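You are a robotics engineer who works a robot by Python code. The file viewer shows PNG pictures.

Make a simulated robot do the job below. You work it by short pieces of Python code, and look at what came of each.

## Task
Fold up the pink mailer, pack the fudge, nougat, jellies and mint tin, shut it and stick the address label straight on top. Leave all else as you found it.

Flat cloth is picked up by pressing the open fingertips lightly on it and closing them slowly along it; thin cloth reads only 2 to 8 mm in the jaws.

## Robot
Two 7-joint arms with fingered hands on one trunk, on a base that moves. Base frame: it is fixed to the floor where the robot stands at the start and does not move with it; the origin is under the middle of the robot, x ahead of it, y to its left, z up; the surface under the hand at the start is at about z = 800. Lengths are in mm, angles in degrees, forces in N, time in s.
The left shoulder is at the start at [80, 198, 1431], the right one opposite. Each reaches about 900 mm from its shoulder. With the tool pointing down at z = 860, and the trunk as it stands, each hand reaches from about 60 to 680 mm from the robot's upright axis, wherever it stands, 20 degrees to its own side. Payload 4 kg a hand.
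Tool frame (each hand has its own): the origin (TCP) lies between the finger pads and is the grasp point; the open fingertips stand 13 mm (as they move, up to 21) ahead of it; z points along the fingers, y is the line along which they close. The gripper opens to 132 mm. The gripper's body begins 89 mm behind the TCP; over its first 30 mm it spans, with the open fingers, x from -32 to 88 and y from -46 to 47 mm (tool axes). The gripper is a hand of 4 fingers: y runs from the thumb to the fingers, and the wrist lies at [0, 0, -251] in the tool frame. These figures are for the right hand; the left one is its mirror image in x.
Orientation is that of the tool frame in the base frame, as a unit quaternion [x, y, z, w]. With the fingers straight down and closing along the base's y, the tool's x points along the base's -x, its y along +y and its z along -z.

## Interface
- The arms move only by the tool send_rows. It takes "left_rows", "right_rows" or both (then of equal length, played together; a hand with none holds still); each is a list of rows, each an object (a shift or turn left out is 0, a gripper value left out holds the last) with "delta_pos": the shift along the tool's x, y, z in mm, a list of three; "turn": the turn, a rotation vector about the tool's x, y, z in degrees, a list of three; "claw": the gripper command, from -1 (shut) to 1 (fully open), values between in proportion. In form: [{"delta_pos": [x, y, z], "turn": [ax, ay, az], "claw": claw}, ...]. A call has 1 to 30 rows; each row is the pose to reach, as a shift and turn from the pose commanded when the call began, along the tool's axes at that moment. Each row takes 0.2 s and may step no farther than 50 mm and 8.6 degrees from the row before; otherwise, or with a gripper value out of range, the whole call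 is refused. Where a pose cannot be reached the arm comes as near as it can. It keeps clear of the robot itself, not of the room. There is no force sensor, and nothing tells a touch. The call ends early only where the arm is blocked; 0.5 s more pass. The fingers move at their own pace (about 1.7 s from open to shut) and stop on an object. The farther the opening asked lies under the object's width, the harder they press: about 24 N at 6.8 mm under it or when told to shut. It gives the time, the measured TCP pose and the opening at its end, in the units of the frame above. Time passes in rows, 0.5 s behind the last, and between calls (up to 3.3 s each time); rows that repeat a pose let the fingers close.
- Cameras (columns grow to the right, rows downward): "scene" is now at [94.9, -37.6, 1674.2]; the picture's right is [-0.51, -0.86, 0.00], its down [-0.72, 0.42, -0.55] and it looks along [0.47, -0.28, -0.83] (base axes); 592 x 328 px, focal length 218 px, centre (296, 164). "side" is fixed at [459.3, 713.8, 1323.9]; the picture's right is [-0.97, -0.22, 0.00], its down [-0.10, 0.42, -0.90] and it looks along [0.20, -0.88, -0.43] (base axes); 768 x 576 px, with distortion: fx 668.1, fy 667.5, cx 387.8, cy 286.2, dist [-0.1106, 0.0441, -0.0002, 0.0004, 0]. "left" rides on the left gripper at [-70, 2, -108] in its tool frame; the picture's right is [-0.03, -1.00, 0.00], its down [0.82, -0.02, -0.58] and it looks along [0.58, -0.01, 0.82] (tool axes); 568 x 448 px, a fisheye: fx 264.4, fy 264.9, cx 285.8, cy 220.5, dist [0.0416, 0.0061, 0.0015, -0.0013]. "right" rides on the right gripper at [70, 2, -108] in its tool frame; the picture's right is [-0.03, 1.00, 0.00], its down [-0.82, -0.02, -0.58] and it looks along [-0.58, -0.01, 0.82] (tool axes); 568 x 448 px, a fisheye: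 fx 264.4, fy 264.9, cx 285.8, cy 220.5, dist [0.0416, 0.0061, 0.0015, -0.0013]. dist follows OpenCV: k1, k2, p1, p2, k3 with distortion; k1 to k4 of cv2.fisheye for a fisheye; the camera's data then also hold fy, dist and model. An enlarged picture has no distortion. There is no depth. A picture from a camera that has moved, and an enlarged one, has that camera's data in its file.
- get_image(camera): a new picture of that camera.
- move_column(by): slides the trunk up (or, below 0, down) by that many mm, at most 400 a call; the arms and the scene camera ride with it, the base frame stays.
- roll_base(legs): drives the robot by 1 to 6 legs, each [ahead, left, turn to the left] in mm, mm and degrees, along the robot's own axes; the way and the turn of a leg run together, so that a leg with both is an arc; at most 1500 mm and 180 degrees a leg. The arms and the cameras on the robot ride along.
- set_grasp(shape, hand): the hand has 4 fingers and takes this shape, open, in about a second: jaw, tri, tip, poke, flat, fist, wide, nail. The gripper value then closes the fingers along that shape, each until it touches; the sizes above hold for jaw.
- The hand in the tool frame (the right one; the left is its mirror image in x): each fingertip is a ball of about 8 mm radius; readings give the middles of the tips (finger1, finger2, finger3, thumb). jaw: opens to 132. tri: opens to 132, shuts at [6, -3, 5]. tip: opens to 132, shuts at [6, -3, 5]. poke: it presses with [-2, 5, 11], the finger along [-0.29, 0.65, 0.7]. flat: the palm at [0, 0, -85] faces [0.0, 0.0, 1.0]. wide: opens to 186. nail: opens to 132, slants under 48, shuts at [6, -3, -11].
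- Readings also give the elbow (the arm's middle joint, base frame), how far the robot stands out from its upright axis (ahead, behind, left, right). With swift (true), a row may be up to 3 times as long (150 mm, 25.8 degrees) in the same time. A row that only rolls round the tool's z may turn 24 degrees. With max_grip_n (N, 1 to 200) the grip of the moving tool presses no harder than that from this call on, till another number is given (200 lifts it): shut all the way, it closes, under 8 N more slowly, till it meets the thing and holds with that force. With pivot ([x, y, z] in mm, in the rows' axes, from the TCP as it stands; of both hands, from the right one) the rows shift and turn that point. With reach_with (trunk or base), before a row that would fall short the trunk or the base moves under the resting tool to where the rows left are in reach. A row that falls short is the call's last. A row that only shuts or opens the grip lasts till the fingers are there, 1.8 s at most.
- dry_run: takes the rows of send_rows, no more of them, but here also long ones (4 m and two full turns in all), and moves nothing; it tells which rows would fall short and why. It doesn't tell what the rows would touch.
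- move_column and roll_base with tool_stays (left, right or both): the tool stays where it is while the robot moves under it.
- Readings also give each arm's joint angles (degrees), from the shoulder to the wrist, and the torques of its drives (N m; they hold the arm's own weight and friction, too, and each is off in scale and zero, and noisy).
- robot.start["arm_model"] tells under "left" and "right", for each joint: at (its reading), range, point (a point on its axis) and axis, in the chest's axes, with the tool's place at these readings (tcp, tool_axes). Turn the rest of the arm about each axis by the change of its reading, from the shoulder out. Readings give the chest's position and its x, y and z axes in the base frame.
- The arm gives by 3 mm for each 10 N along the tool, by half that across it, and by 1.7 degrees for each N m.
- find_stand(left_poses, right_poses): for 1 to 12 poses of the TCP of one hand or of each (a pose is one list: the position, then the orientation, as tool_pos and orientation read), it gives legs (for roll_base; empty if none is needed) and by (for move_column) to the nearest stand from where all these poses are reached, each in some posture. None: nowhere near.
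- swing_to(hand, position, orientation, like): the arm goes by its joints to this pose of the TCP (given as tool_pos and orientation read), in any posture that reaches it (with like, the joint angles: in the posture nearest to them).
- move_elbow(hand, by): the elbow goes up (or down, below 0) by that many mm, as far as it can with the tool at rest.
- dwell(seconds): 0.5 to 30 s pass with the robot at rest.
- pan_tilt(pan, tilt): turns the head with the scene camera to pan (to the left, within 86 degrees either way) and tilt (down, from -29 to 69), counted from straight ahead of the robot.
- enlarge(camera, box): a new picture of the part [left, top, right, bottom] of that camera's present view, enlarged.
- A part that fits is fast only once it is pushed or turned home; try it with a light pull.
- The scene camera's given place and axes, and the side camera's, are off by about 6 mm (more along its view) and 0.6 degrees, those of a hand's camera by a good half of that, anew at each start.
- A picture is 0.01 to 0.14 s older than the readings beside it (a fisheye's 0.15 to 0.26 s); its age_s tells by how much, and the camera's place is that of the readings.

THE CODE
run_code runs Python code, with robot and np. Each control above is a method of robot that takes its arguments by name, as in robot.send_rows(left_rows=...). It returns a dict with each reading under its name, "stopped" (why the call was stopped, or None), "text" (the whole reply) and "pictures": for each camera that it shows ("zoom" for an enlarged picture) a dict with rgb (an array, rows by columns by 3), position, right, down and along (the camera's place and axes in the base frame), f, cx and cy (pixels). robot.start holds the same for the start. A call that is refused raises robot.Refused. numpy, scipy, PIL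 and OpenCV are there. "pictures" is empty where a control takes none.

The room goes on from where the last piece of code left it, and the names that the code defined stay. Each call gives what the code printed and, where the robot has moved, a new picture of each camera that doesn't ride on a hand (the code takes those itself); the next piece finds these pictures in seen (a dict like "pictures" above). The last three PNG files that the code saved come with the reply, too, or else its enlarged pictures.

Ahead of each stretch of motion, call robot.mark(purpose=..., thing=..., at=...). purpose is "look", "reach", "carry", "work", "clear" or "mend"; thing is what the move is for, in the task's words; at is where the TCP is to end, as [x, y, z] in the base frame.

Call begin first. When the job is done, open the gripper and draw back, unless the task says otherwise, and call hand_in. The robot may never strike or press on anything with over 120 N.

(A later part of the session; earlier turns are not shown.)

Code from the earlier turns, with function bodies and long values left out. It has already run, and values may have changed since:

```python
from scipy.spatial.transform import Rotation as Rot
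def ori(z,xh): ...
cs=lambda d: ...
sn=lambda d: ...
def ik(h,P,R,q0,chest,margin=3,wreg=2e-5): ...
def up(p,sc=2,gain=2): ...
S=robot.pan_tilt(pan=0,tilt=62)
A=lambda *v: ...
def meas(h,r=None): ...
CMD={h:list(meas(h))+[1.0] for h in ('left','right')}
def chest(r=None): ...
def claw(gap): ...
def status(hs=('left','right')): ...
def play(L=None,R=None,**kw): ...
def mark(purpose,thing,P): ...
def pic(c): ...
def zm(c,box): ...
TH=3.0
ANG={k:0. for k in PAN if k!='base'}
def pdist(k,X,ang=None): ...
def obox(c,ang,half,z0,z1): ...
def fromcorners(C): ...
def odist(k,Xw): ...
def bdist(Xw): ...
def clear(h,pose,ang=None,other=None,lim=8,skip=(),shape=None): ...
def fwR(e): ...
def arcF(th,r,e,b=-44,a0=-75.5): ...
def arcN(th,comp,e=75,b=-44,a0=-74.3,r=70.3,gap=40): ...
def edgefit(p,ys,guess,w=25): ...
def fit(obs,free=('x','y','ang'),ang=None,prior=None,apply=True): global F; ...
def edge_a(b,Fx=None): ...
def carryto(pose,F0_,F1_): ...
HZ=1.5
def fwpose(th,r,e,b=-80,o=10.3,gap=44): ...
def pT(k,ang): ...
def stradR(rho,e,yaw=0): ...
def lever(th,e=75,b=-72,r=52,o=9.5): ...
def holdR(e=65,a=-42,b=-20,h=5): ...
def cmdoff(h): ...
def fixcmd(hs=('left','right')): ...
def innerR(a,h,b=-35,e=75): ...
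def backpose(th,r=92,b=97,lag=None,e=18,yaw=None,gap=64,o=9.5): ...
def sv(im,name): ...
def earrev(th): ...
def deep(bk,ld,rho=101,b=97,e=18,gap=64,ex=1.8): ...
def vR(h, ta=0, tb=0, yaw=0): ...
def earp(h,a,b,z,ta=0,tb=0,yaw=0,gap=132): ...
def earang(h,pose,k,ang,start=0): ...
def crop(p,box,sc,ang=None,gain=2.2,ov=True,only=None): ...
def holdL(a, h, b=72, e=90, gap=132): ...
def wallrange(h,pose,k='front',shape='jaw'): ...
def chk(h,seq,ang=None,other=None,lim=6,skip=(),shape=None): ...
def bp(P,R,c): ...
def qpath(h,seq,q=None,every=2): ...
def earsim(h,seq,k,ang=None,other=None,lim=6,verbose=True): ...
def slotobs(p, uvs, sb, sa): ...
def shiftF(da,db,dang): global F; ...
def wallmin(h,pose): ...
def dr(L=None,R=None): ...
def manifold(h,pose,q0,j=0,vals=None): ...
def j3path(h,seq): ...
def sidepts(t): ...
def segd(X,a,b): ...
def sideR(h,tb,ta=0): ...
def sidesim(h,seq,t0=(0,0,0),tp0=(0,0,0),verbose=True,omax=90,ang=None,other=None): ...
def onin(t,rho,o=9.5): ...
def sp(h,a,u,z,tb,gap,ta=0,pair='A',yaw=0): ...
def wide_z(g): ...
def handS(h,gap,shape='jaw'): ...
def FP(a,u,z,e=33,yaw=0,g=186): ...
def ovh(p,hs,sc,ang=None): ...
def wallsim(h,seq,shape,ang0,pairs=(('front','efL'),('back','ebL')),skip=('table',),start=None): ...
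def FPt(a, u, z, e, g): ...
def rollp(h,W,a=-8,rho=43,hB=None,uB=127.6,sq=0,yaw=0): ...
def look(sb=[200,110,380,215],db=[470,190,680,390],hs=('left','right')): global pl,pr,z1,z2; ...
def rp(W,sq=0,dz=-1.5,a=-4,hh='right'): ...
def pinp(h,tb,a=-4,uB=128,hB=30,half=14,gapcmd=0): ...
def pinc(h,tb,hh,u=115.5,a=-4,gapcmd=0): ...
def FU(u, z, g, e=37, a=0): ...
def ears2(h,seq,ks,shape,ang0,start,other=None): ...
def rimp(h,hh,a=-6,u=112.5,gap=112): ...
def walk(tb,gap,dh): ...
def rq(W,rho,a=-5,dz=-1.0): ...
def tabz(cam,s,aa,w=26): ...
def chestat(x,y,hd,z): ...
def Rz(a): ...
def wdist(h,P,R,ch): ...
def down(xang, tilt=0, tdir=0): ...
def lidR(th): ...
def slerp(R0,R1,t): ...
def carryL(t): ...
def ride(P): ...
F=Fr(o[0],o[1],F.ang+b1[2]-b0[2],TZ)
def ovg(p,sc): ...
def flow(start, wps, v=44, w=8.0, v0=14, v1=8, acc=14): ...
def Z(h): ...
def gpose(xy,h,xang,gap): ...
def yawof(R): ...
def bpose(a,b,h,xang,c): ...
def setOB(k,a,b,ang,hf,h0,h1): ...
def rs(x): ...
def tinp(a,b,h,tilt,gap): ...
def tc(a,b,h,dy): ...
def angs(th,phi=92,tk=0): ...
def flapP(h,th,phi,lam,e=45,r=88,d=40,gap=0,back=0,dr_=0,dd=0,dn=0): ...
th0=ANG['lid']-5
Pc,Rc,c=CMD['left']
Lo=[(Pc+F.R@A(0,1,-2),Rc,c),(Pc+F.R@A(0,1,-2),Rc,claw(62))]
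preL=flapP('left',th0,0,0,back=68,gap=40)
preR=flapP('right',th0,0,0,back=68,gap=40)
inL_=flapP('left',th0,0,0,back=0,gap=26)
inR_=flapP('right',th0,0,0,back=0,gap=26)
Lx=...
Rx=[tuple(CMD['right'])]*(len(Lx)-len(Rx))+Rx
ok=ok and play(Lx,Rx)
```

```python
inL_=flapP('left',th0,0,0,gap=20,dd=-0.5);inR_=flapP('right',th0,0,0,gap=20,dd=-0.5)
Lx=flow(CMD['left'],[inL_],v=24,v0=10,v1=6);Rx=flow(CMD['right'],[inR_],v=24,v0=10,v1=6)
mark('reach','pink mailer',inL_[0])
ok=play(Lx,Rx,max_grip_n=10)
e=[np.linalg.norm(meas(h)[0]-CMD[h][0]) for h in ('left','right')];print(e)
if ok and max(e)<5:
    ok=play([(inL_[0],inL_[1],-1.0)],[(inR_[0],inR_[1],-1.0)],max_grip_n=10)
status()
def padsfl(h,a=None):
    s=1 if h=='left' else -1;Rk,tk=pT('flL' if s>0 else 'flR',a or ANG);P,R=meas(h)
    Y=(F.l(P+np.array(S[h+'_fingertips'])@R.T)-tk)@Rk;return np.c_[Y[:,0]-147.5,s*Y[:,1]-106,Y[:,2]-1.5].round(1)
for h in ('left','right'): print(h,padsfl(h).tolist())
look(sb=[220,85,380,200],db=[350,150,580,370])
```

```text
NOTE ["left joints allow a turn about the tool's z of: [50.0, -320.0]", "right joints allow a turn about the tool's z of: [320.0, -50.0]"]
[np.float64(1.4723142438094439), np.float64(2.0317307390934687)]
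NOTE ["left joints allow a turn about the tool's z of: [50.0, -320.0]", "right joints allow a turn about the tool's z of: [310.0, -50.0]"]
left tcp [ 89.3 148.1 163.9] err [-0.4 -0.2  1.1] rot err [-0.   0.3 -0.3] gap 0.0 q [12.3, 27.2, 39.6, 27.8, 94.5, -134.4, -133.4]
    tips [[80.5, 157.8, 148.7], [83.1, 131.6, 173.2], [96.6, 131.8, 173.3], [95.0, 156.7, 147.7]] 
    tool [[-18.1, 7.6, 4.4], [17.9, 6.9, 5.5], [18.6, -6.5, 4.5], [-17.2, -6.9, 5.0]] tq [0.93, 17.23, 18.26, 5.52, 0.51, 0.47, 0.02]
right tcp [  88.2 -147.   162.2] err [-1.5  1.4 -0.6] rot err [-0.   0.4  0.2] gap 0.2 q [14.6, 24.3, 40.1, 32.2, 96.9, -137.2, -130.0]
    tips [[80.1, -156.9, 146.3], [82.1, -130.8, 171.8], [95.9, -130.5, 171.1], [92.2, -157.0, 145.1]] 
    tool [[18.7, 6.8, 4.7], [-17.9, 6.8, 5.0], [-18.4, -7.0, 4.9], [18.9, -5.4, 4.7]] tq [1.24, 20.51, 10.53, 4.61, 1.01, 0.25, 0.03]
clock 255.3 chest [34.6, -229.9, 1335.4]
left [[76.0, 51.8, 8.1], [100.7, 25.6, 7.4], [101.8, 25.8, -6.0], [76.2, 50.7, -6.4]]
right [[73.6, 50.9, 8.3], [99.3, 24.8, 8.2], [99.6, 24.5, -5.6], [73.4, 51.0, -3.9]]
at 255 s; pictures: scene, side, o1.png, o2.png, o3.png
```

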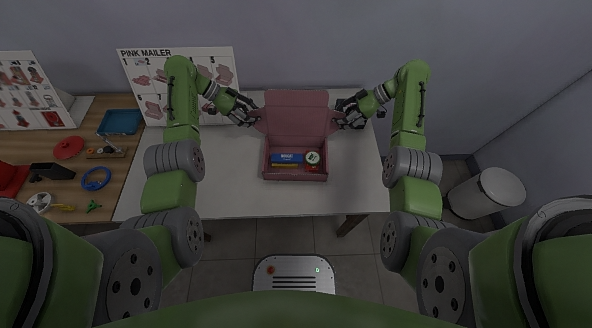

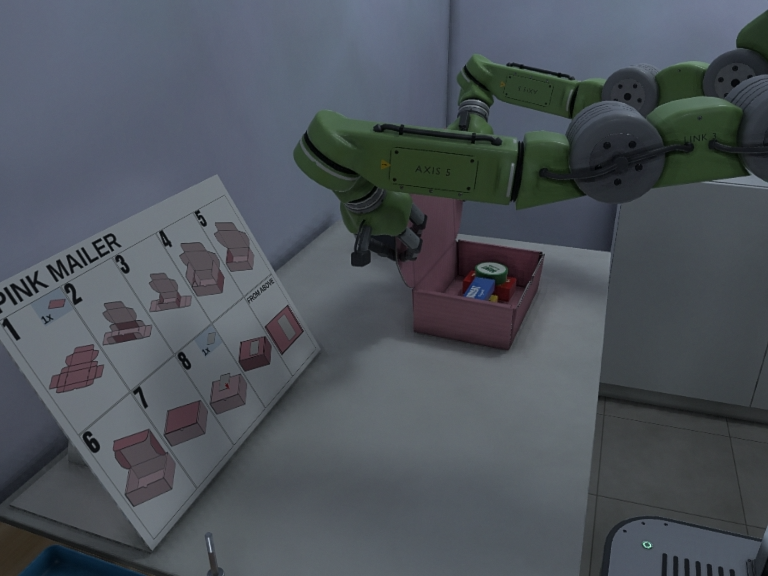

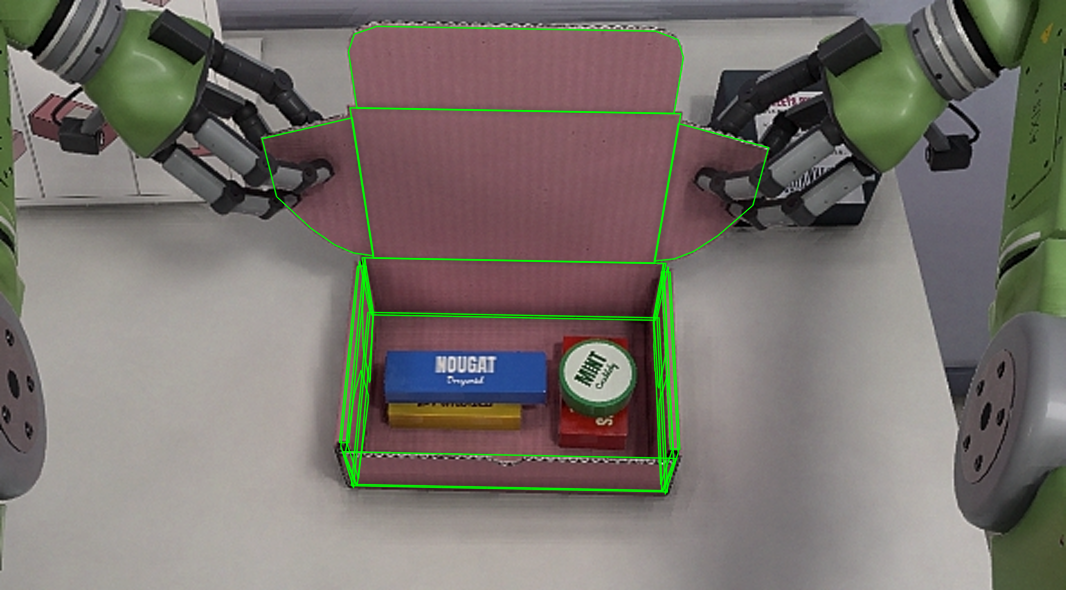

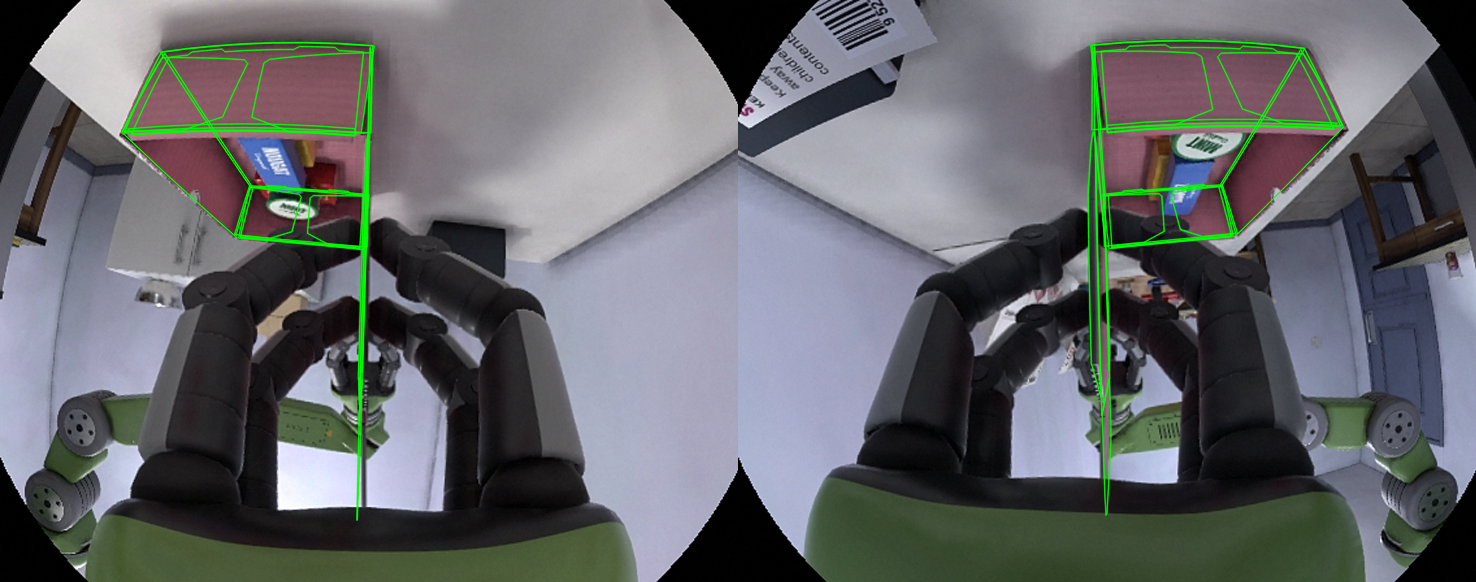

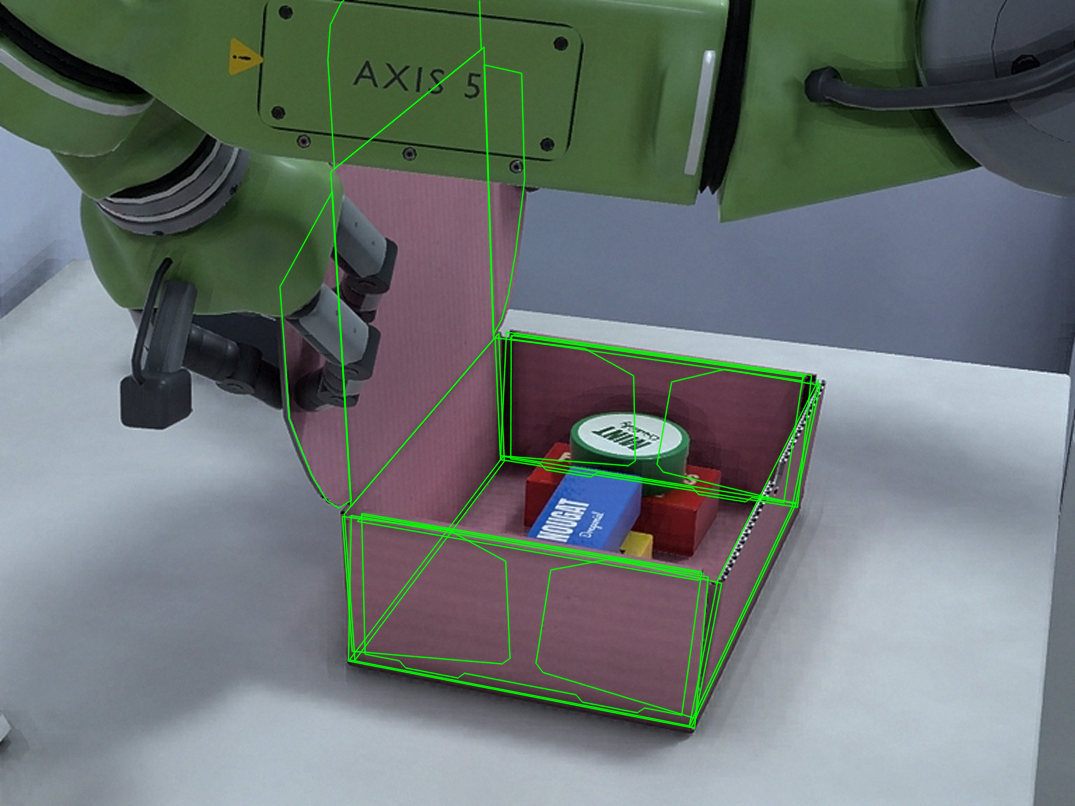

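```python
GR={'left':dict(r=89.0,d=39.2),'right':dict(r=87.4,d=38.8)}
def fp(h,th,phi,lam,**k):
    p=flapP(h,th,phi,lam,**{**GR[h],**k});return p if 'gap' in k else (p[0],p[1],-1.0)
ph=[4,12,22,33,44,55,66,77,87,94,97]
Lx=[fp('left',th0,f,f*30/97) for f in ph];Rx=[fp('right',th0,f,f*30/97) for f in ph]
ths=[-1,5,12,19,26,32,37,39]
L2=[fp('left',t,97,30) for t in ths];R2=[fp('right',t,97,30) for t in ths]
print(dr(Lx+L2,Rx+R2))
print([round(np.degrees(Rot.from_matrix(a[1].T@b[1]).magnitude()),1) for a,b in zip(Lx[:-1],Lx[1:])])
```

```text
right hand would fall short: row 19 (row 19: joint 7 at its end (1 is at the shoulder); short by 4.0 mm and 2.0 degrees; another posture of the arm reaches the last pose; with reach_with the robot looks for a place from which the rows are in reach)
[np.float64(6.5), np.float64(8.1), np.float64(8.9), np.float64(8.9), np.float64(8.9), np.float64(8.9), np.float64(8.9), np.float64(8.1), np.float64(5.7), np.float64(2.4)]
at 255 s; pictures: scene, side
```

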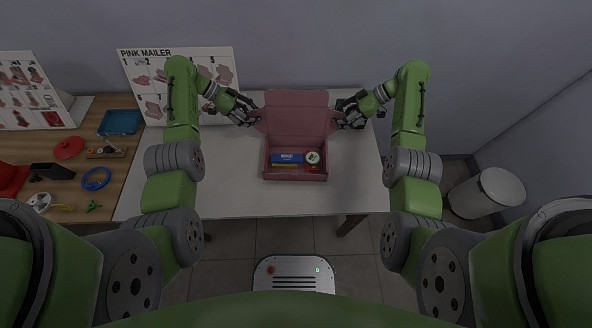

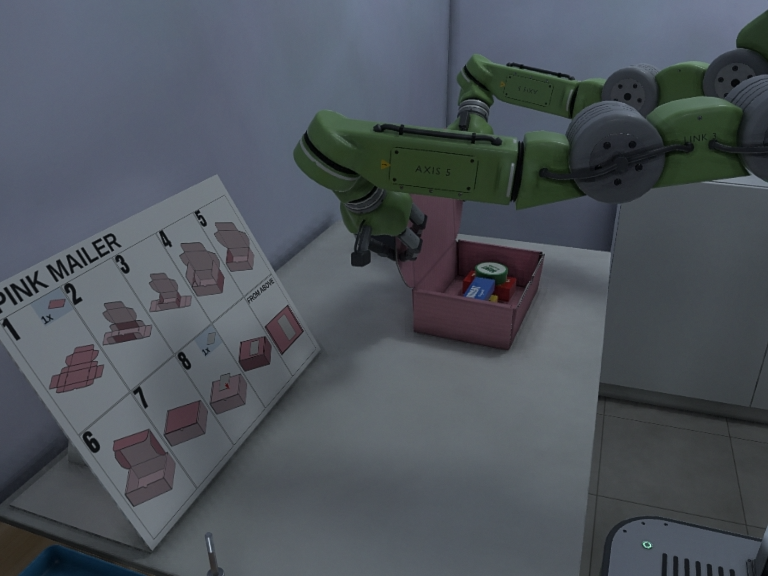

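```python
ph=[4,11,20,30,40,50,60,70,80,88,94,97]
Lx=[fp('left',th0,f,f*30/97) for f in ph];Rx=[fp('right',th0,f,f*30/97) for f in ph]
mark('work','pink mailer',Lx[-1][0])
ok=play(Lx,Rx,max_grip_n=10)
ANG.update(flL=97,flR=97)
status()
for h in ('left','right'): print(h,padsfl(h).tolist())
look(sb=[220,85,380,200],db=[350,150,580,370])
```

```text
NOTE ["left joints allow a turn about the tool's z of: [100.0, -250.0]", "right joints allow a turn about the tool's z of: [250.0, -100.0]"]
left tcp [ 47.8 106.  169.2] err [-0.5  3.1  2.6] rot err [0.4 0.4 0.3] gap 0.3 q [1.0, -30.7, 60.5, 80.1, 51.7, -83.3, -72.6]
    tips [[36.6, 94.5, 156.3], [63.3, 97.0, 179.4], [65.9, 113.0, 175.8], [38.4, 110.0, 152.3]] 
    tool [[-17.8, 8.1, 6.5], [17.6, 8.6, 6.5], [18.6, -7.7, 3.9], [-17.7, -7.8, 3.9]] tq [-5.13, 6.79, 17.77, 6.83, 1.65, 1.32, 0.07]
right tcp [  46.8 -105.9  166.1] err [-1.8 -3.   1.1] rot err [-0.3  0.1 -0.4] gap 0.4 q [3.3, -33.6, 61.8, 81.0, 51.3, -81.9, -73.2]
    tips [[35.6, -95.5, 153.6], [62.4, -98.5, 175.6], [64.3, -112.1, 172.1], [37.4, -108.5, 147.9]] 
    tool [[17.5, 7.2, 5.7], [-17.3, 7.0, 6.4], [-17.7, -7.1, 4.3], [18.7, -7.0, 5.2]] tq [-1.82, 7.28, 8.88, 5.06, 2.99, 0.95, 0.03]
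clock 258.2 chest [31.6, -228.8, 1339.8]
left [[80.3, 53.4, 5.0], [105.3, 28.4, 5.6], [102.0, 23.6, -9.9], [76.4, 49.4, -10.1]]
right [[77.5, 54.1, 3.9], [101.5, 28.9, 4.0], [98.2, 25.1, -9.3], [72.0, 50.3, -8.7]]
at 258 s; pictures: scene, side, o1.png, o2.png, o3.png
```

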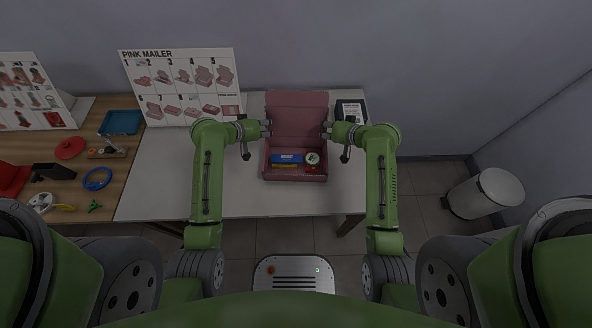

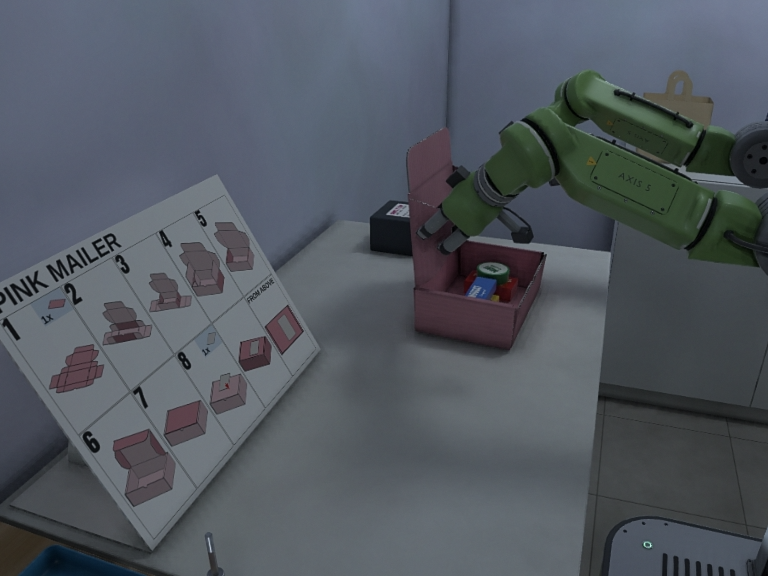

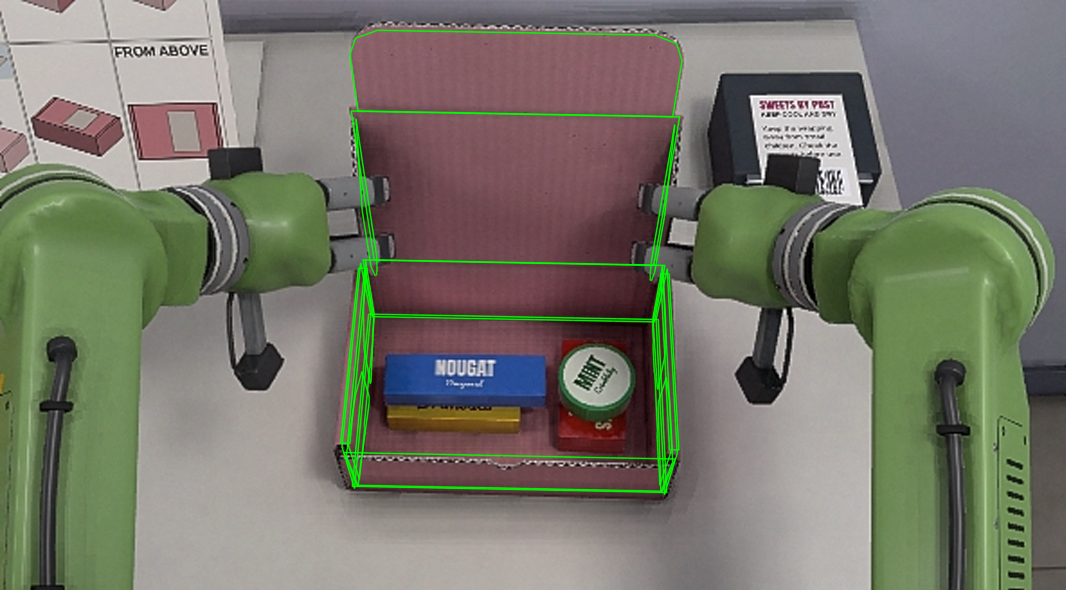

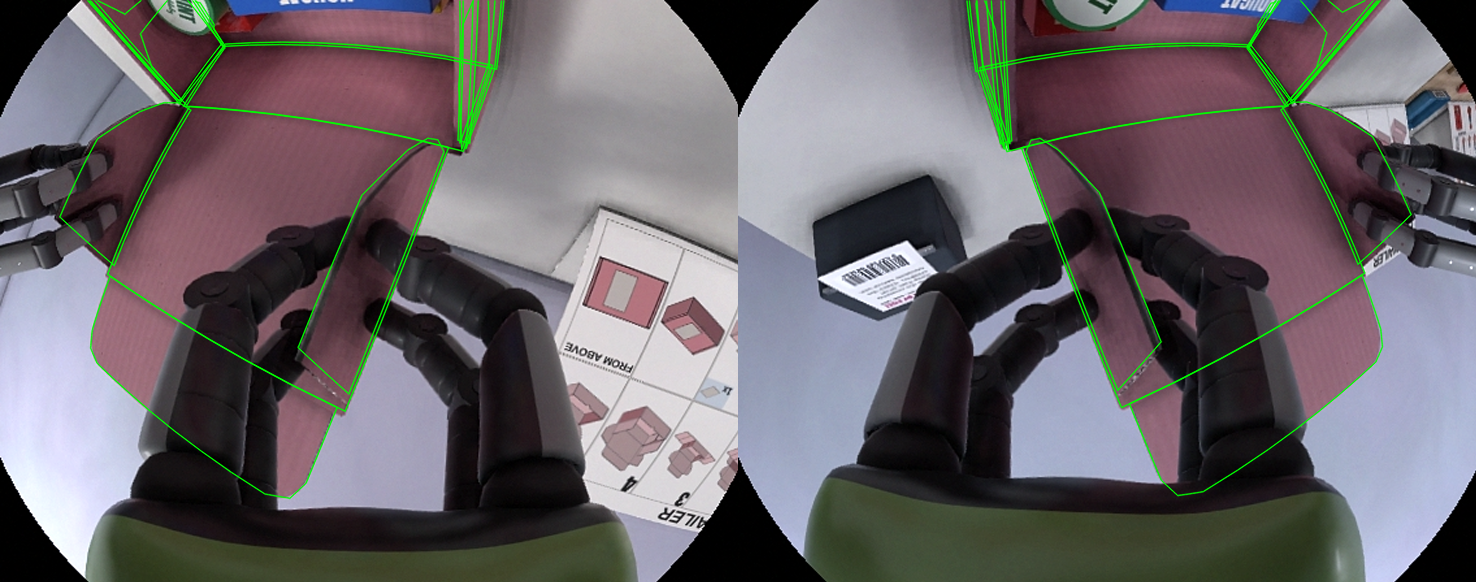

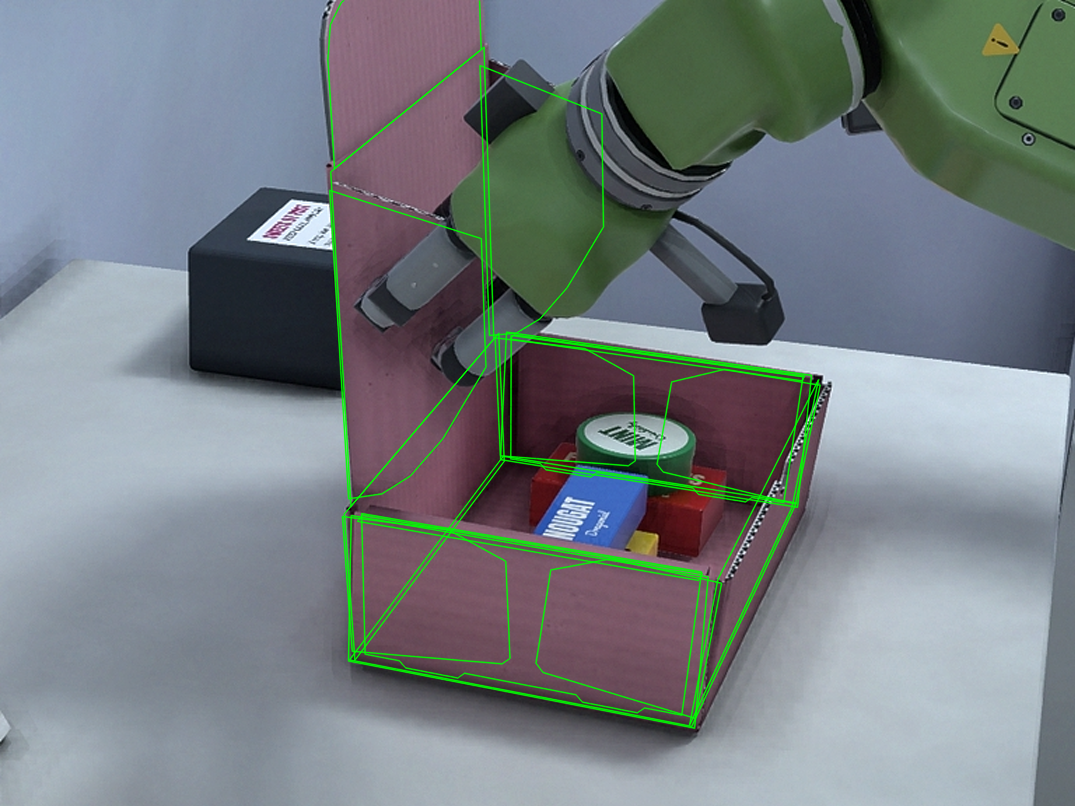

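```python
GR={'left':dict(r=87.0,d=38.5),'right':dict(r=86.4,d=38.2)}
ths=[-1,5,12,19,26,31,35,36];ph=[97,97,97,97,97,96,95,94]
L2=[fp('left',t,f,31) for t,f in zip(ths,ph)];R2=[fp('right',t,f,31) for t,f in zip(ths,ph)]
print(dr(L2,R2))
mark('work','pink mailer',L2[-1][0])
ok=play(L2,R2,max_grip_n=10)
ANG.update(angs(36,92))
status()
for h in ('left','right'): print(h,padsfl(h).tolist())
look(sb=[220,95,380,210],db=[380,160,610,380])
```

```text
every row is in reach
NOTE ["left joints allow a turn about the tool's z of: [10.0, -210.0]", "right joints allow a turn about the tool's z of: [70.0, -10.0]"]
left tcp [ -2.9 108.6 123.8] err [0.1 3.4 3.3] rot err [-0.1 -0.   0.8] gap 2.0 q [6.2, -30.7, 19.0, 95.1, 98.7, -40.4, -165.1]
    tips [[-4.5, 98.3, 106.5], [1.7, 99.0, 141.4], [6.7, 114.6, 140.3], [1.3, 112.8, 105.0]] 
    tool [[-17.9, 7.8, 5.3], [17.6, 8.6, 6.5], [18.1, -7.7, 3.9], [-17.7, -7.8, 3.9]] tq [-3.15, 2.07, 8.9, 5.26, 0.48, -0.82, -0.02]
right tcp [  -6.3 -108.5  123.4] err [-3.8 -3.2  3.2] rot err [ 0.1  0.2 -0.7] gap 0.4 q [8.2, -32.7, 19.4, 96.3, 98.6, -40.0, -165.3]
    tips [[-8.7, -97.9, 105.8], [-2.5, -98.2, 141.4], [4.2, -113.2, 139.8], [-1.5, -111.3, 103.5]] 
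    tool [[18.3, 8.3, 4.8], [-17.8, 9.5, 5.9], [-18.1, -7.0, 5.1], [18.7, -7.0, 5.2]] tq [-1.07, 1.42, 4.72, 4.56, 0.88, -0.85, 0.0]
clock 260.2 chest [29.6, -228.3, 1338.8]
left [[78.9, 50.7, 5.9], [103.6, 25.1, 6.2], [99.7, 21.1, -9.4], [74.4, 46.4, -8.4]]
right [[80.8, 54.4, 6.2], [106.0, 28.5, 6.8], [100.8, 23.5, -8.1], [74.8, 49.5, -7.0]]
at 260 s; pictures: scene, side, o1.png, o2.png, o3.png
```

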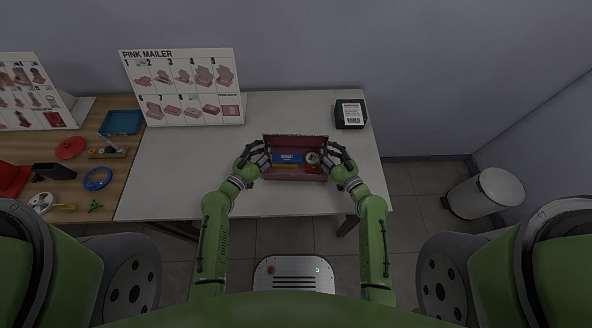

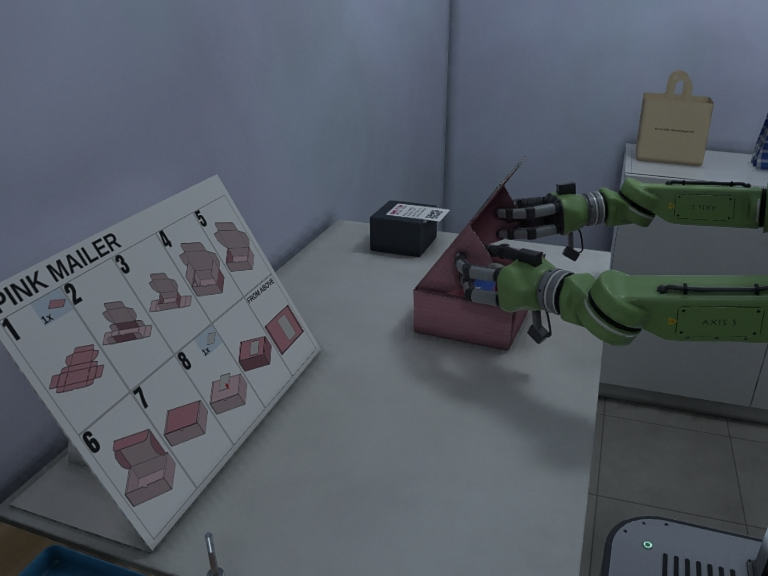

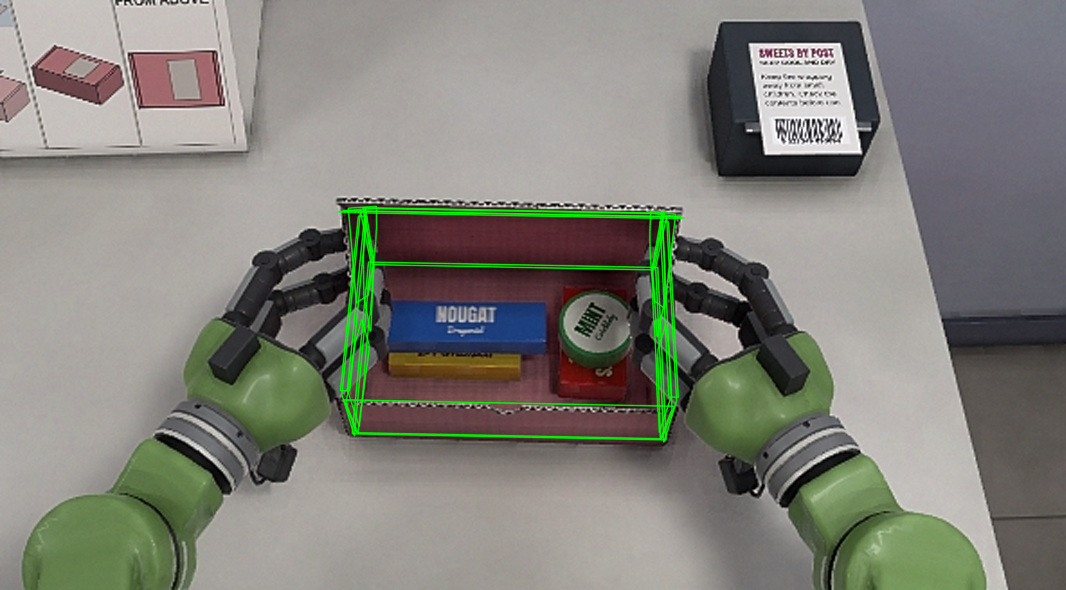

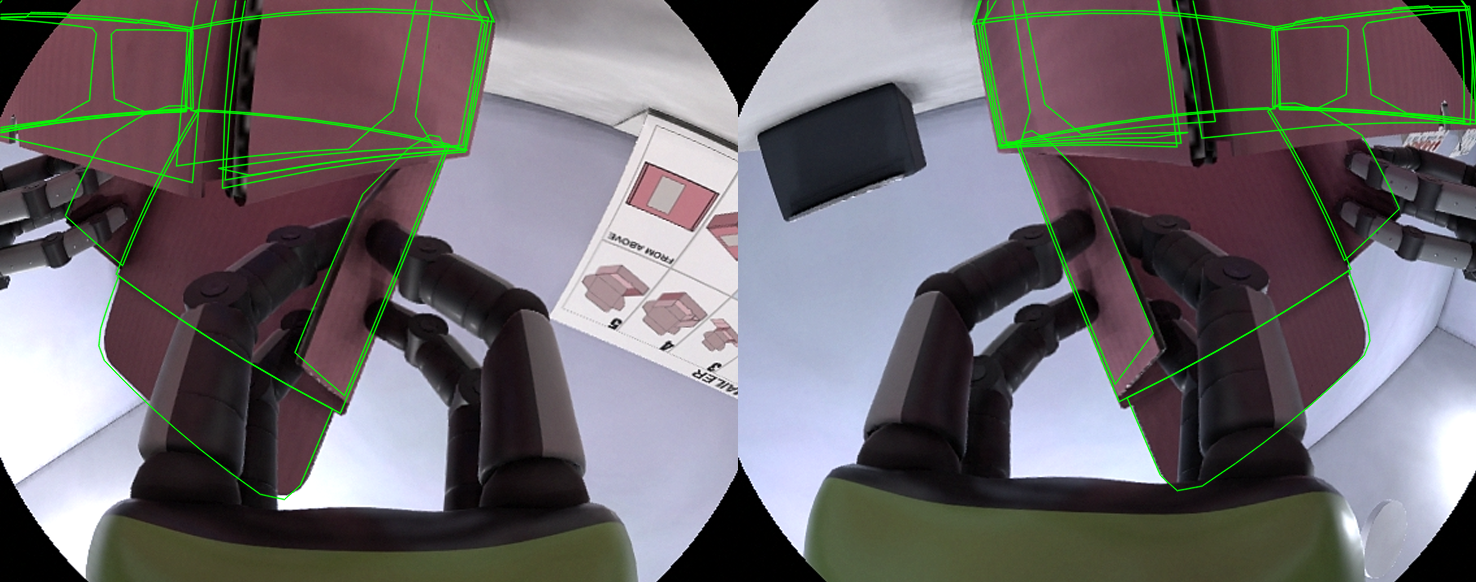

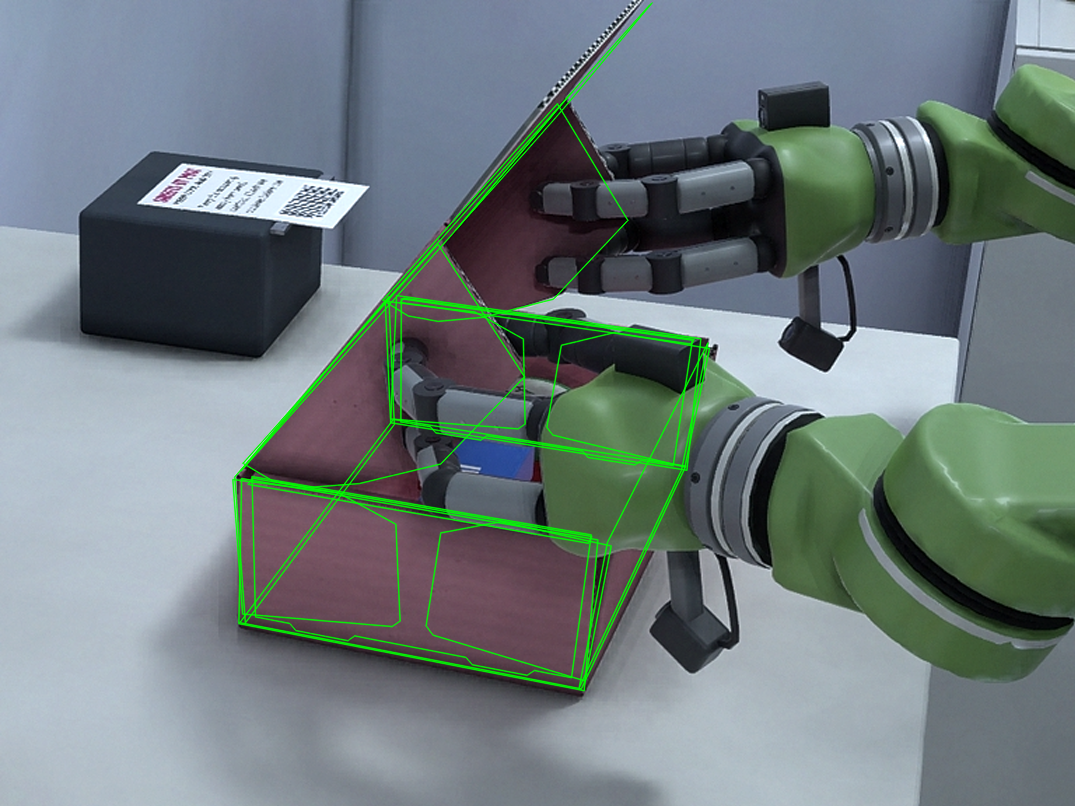

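```python
za=zm('side',[405,262,475,312]);zb=zm('side',[448,222,508,262])
sv(up(za,1.4,2.0),'o1.png');sv(up(zb,1.4,2.4),'o2.png')
zc=zm('scene',[255,128,290,160]);zd=zm('scene',[303,128,338,160])
sv(np.vstack([up(zc,1.6,2.2),up(zd,1.6,2.2)]),'o3.png')
```

```text
at 260 s; pictures: o1.png, o2.png, o3.png
```

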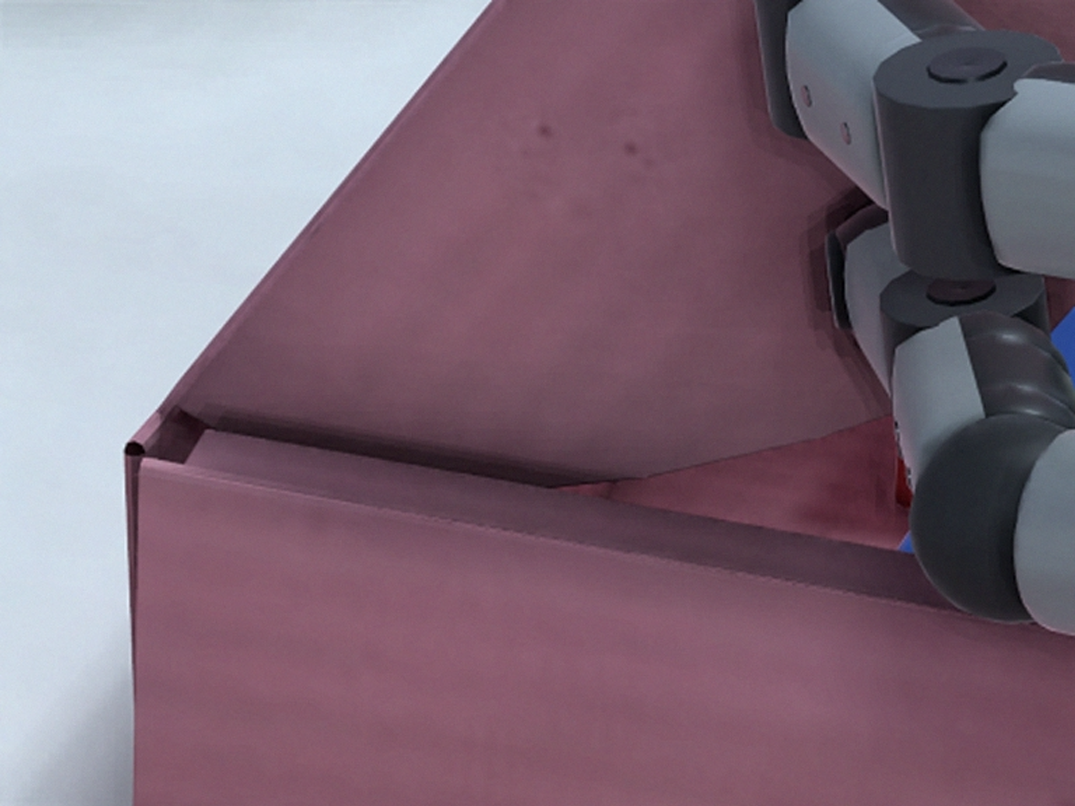

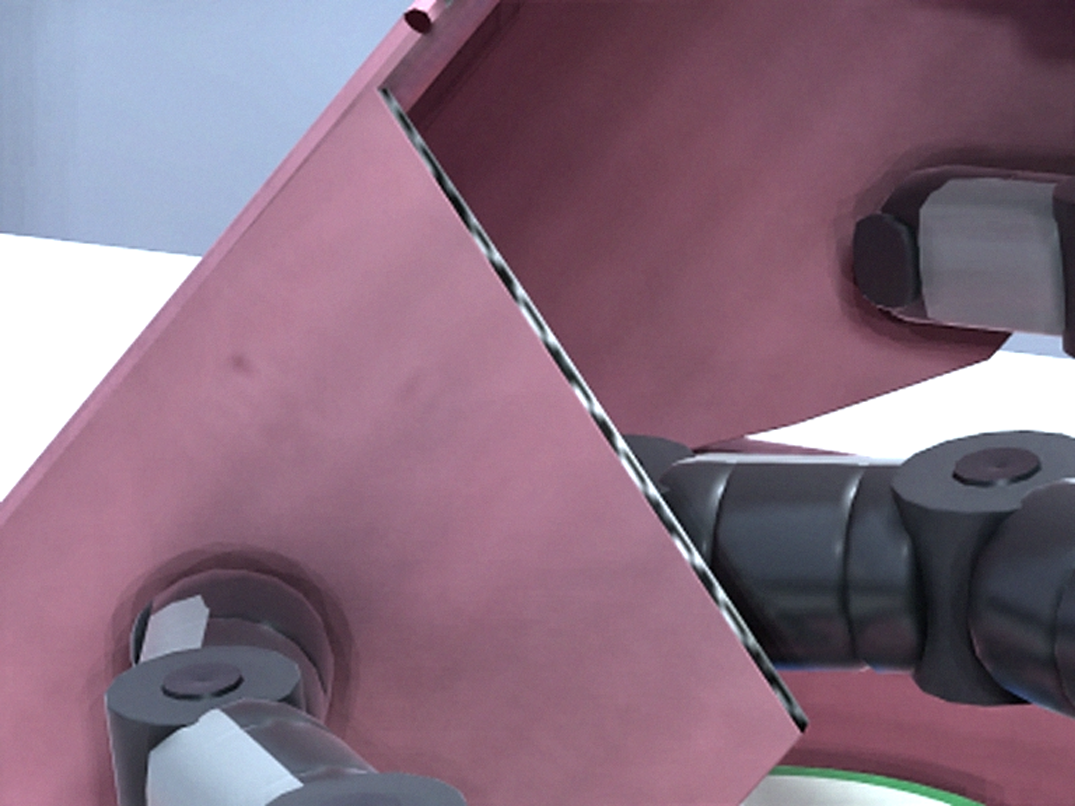

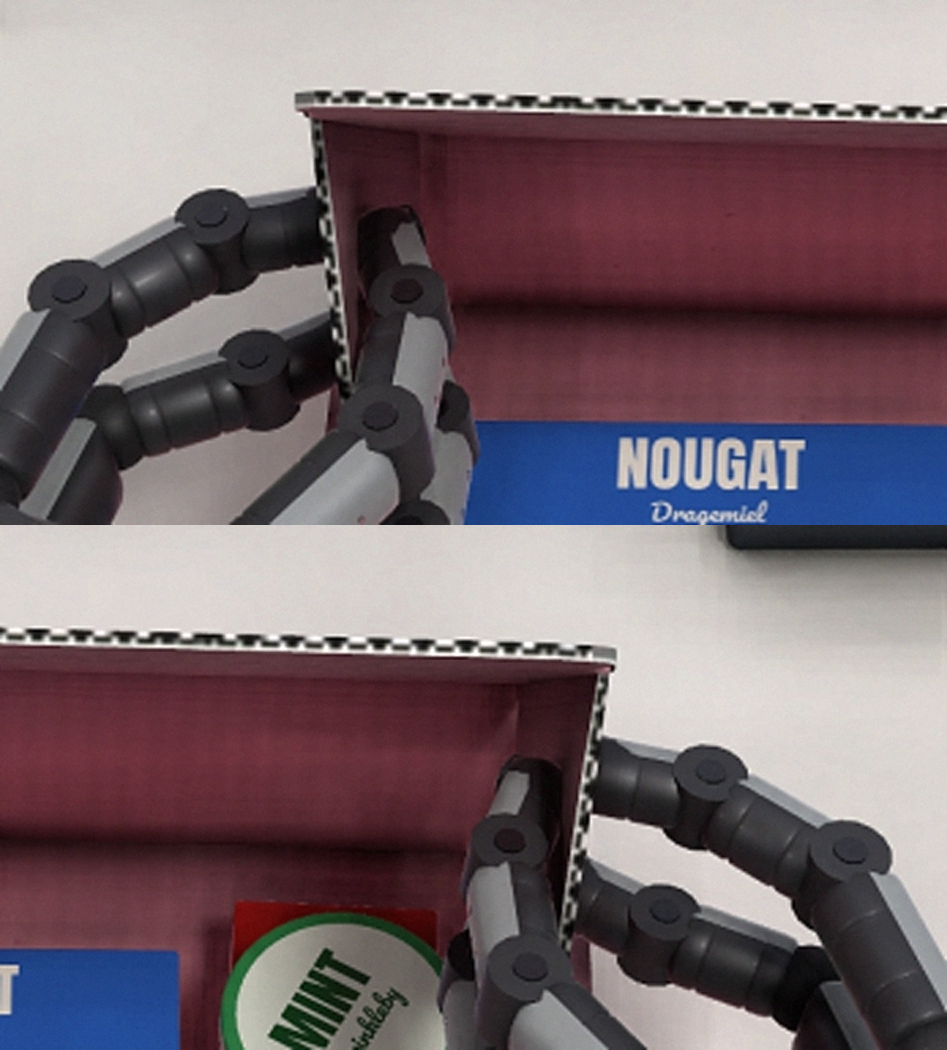

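```python
R36={h:CMD[h][1].copy() for h in ('left','right')}
def fp2(h,th,phi,c=-1.0,**k):
    p=fp(h,th,phi,31,**k);tip=p[0]+p[1]@A(0,0,4);return (tip-R36[h]@A(0,0,4),R36[h],c)
L2=[fp2('left',t,f) for t,f in ((39,94),(43,93),(45,92))];R2=[fp2('right',t,f) for t,f in ((39,94),(43,93),(45,92))]
for h,s_ in (('left',L2),('right',R2)): print(clear(h,s_[-1],angs(45,92),lim=10,skip=('flL','flR')))
print(dr(L2,R2))
mark('work','pink mailer',L2[-1][0])
ok=play(L2,R2,max_grip_n=5)
ANG.update(angs(44,90))
status()
for h in ('left','right'): print(h,padsfl(h).tolist())
look(sb=[220,95,380,210],db=[380,160,610,380])
za=zm('side',[405,262,485,322]);sv(up(za,1.4,2.0),'o2.png')
```

```text
{'outL': (6.5, '-d'), 'rimL': (5.0, '-d'), 'inL': (6.7, '-tip')}
{'outR': (6.3, '-d'), 'rimR': (4.8, '-d'), 'inR': (6.5, '-tip')}
every row is in reach
NOTE ["left joints allow a turn about the tool's z of: [0.0, -160.0]", "right joints allow a turn about the tool's z of: [90.0, 0.0]"]
left tcp [ -9.6 109.3 112.2] err [-0.1  2.8  5.2] rot err [-0.3 -0.7  0.7] gap 1.8 q [6.6, -30.0, 16.5, 94.3, 103.5, -41.1, -170.3]
    tips [[-11.4, 100.4, 94.2], [-6.5, 100.4, 130.4], [-0.1, 115.3, 128.8], [-3.0, 114.6, 93.1]] 
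    tool [[-18.5, 6.6, 4.3], [17.9, 8.6, 5.0], [18.1, -7.7, 3.9], [-17.6, -9.9, 5.3]] tq [-1.66, -0.13, 5.1, 3.7, 0.07, -0.89, 0.15]
right tcp [ -11.2 -108.2  114.1] err [-2.3 -1.7  7.3] rot err [ 0.1 -0.3 -0.4] gap 1.0 q [8.9, -31.8, 16.9, 95.4, 103.1, -41.0, -170.2]
    tips [[-12.9, -99.0, 97.3], [-8.1, -98.7, 131.6], [-0.8, -113.0, 130.6], [-5.6, -112.9, 95.1]] 
    tool [[17.3, 7.0, 4.6], [-17.2, 9.1, 5.2], [-18.1, -7.0, 5.1], [17.7, -8.9, 4.8]] tq [-1.24, -0.11, 3.89, 3.54, 0.07, -0.57, 0.24]
clock 261.3 chest [28.3, -228.1, 1338.8]
left [[81.2, 52.4, 5.6], [103.8, 23.8, 5.6], [98.2, 20.3, -9.3], [74.6, 47.1, -8.6]]
right [[84.4, 51.3, 7.0], [105.8, 24.1, 7.3], [100.0, 19.5, -7.0], [77.7, 47.6, -6.9]]
at 261 s; pictures: scene, side, o1.png, o3.png, o2.png
```

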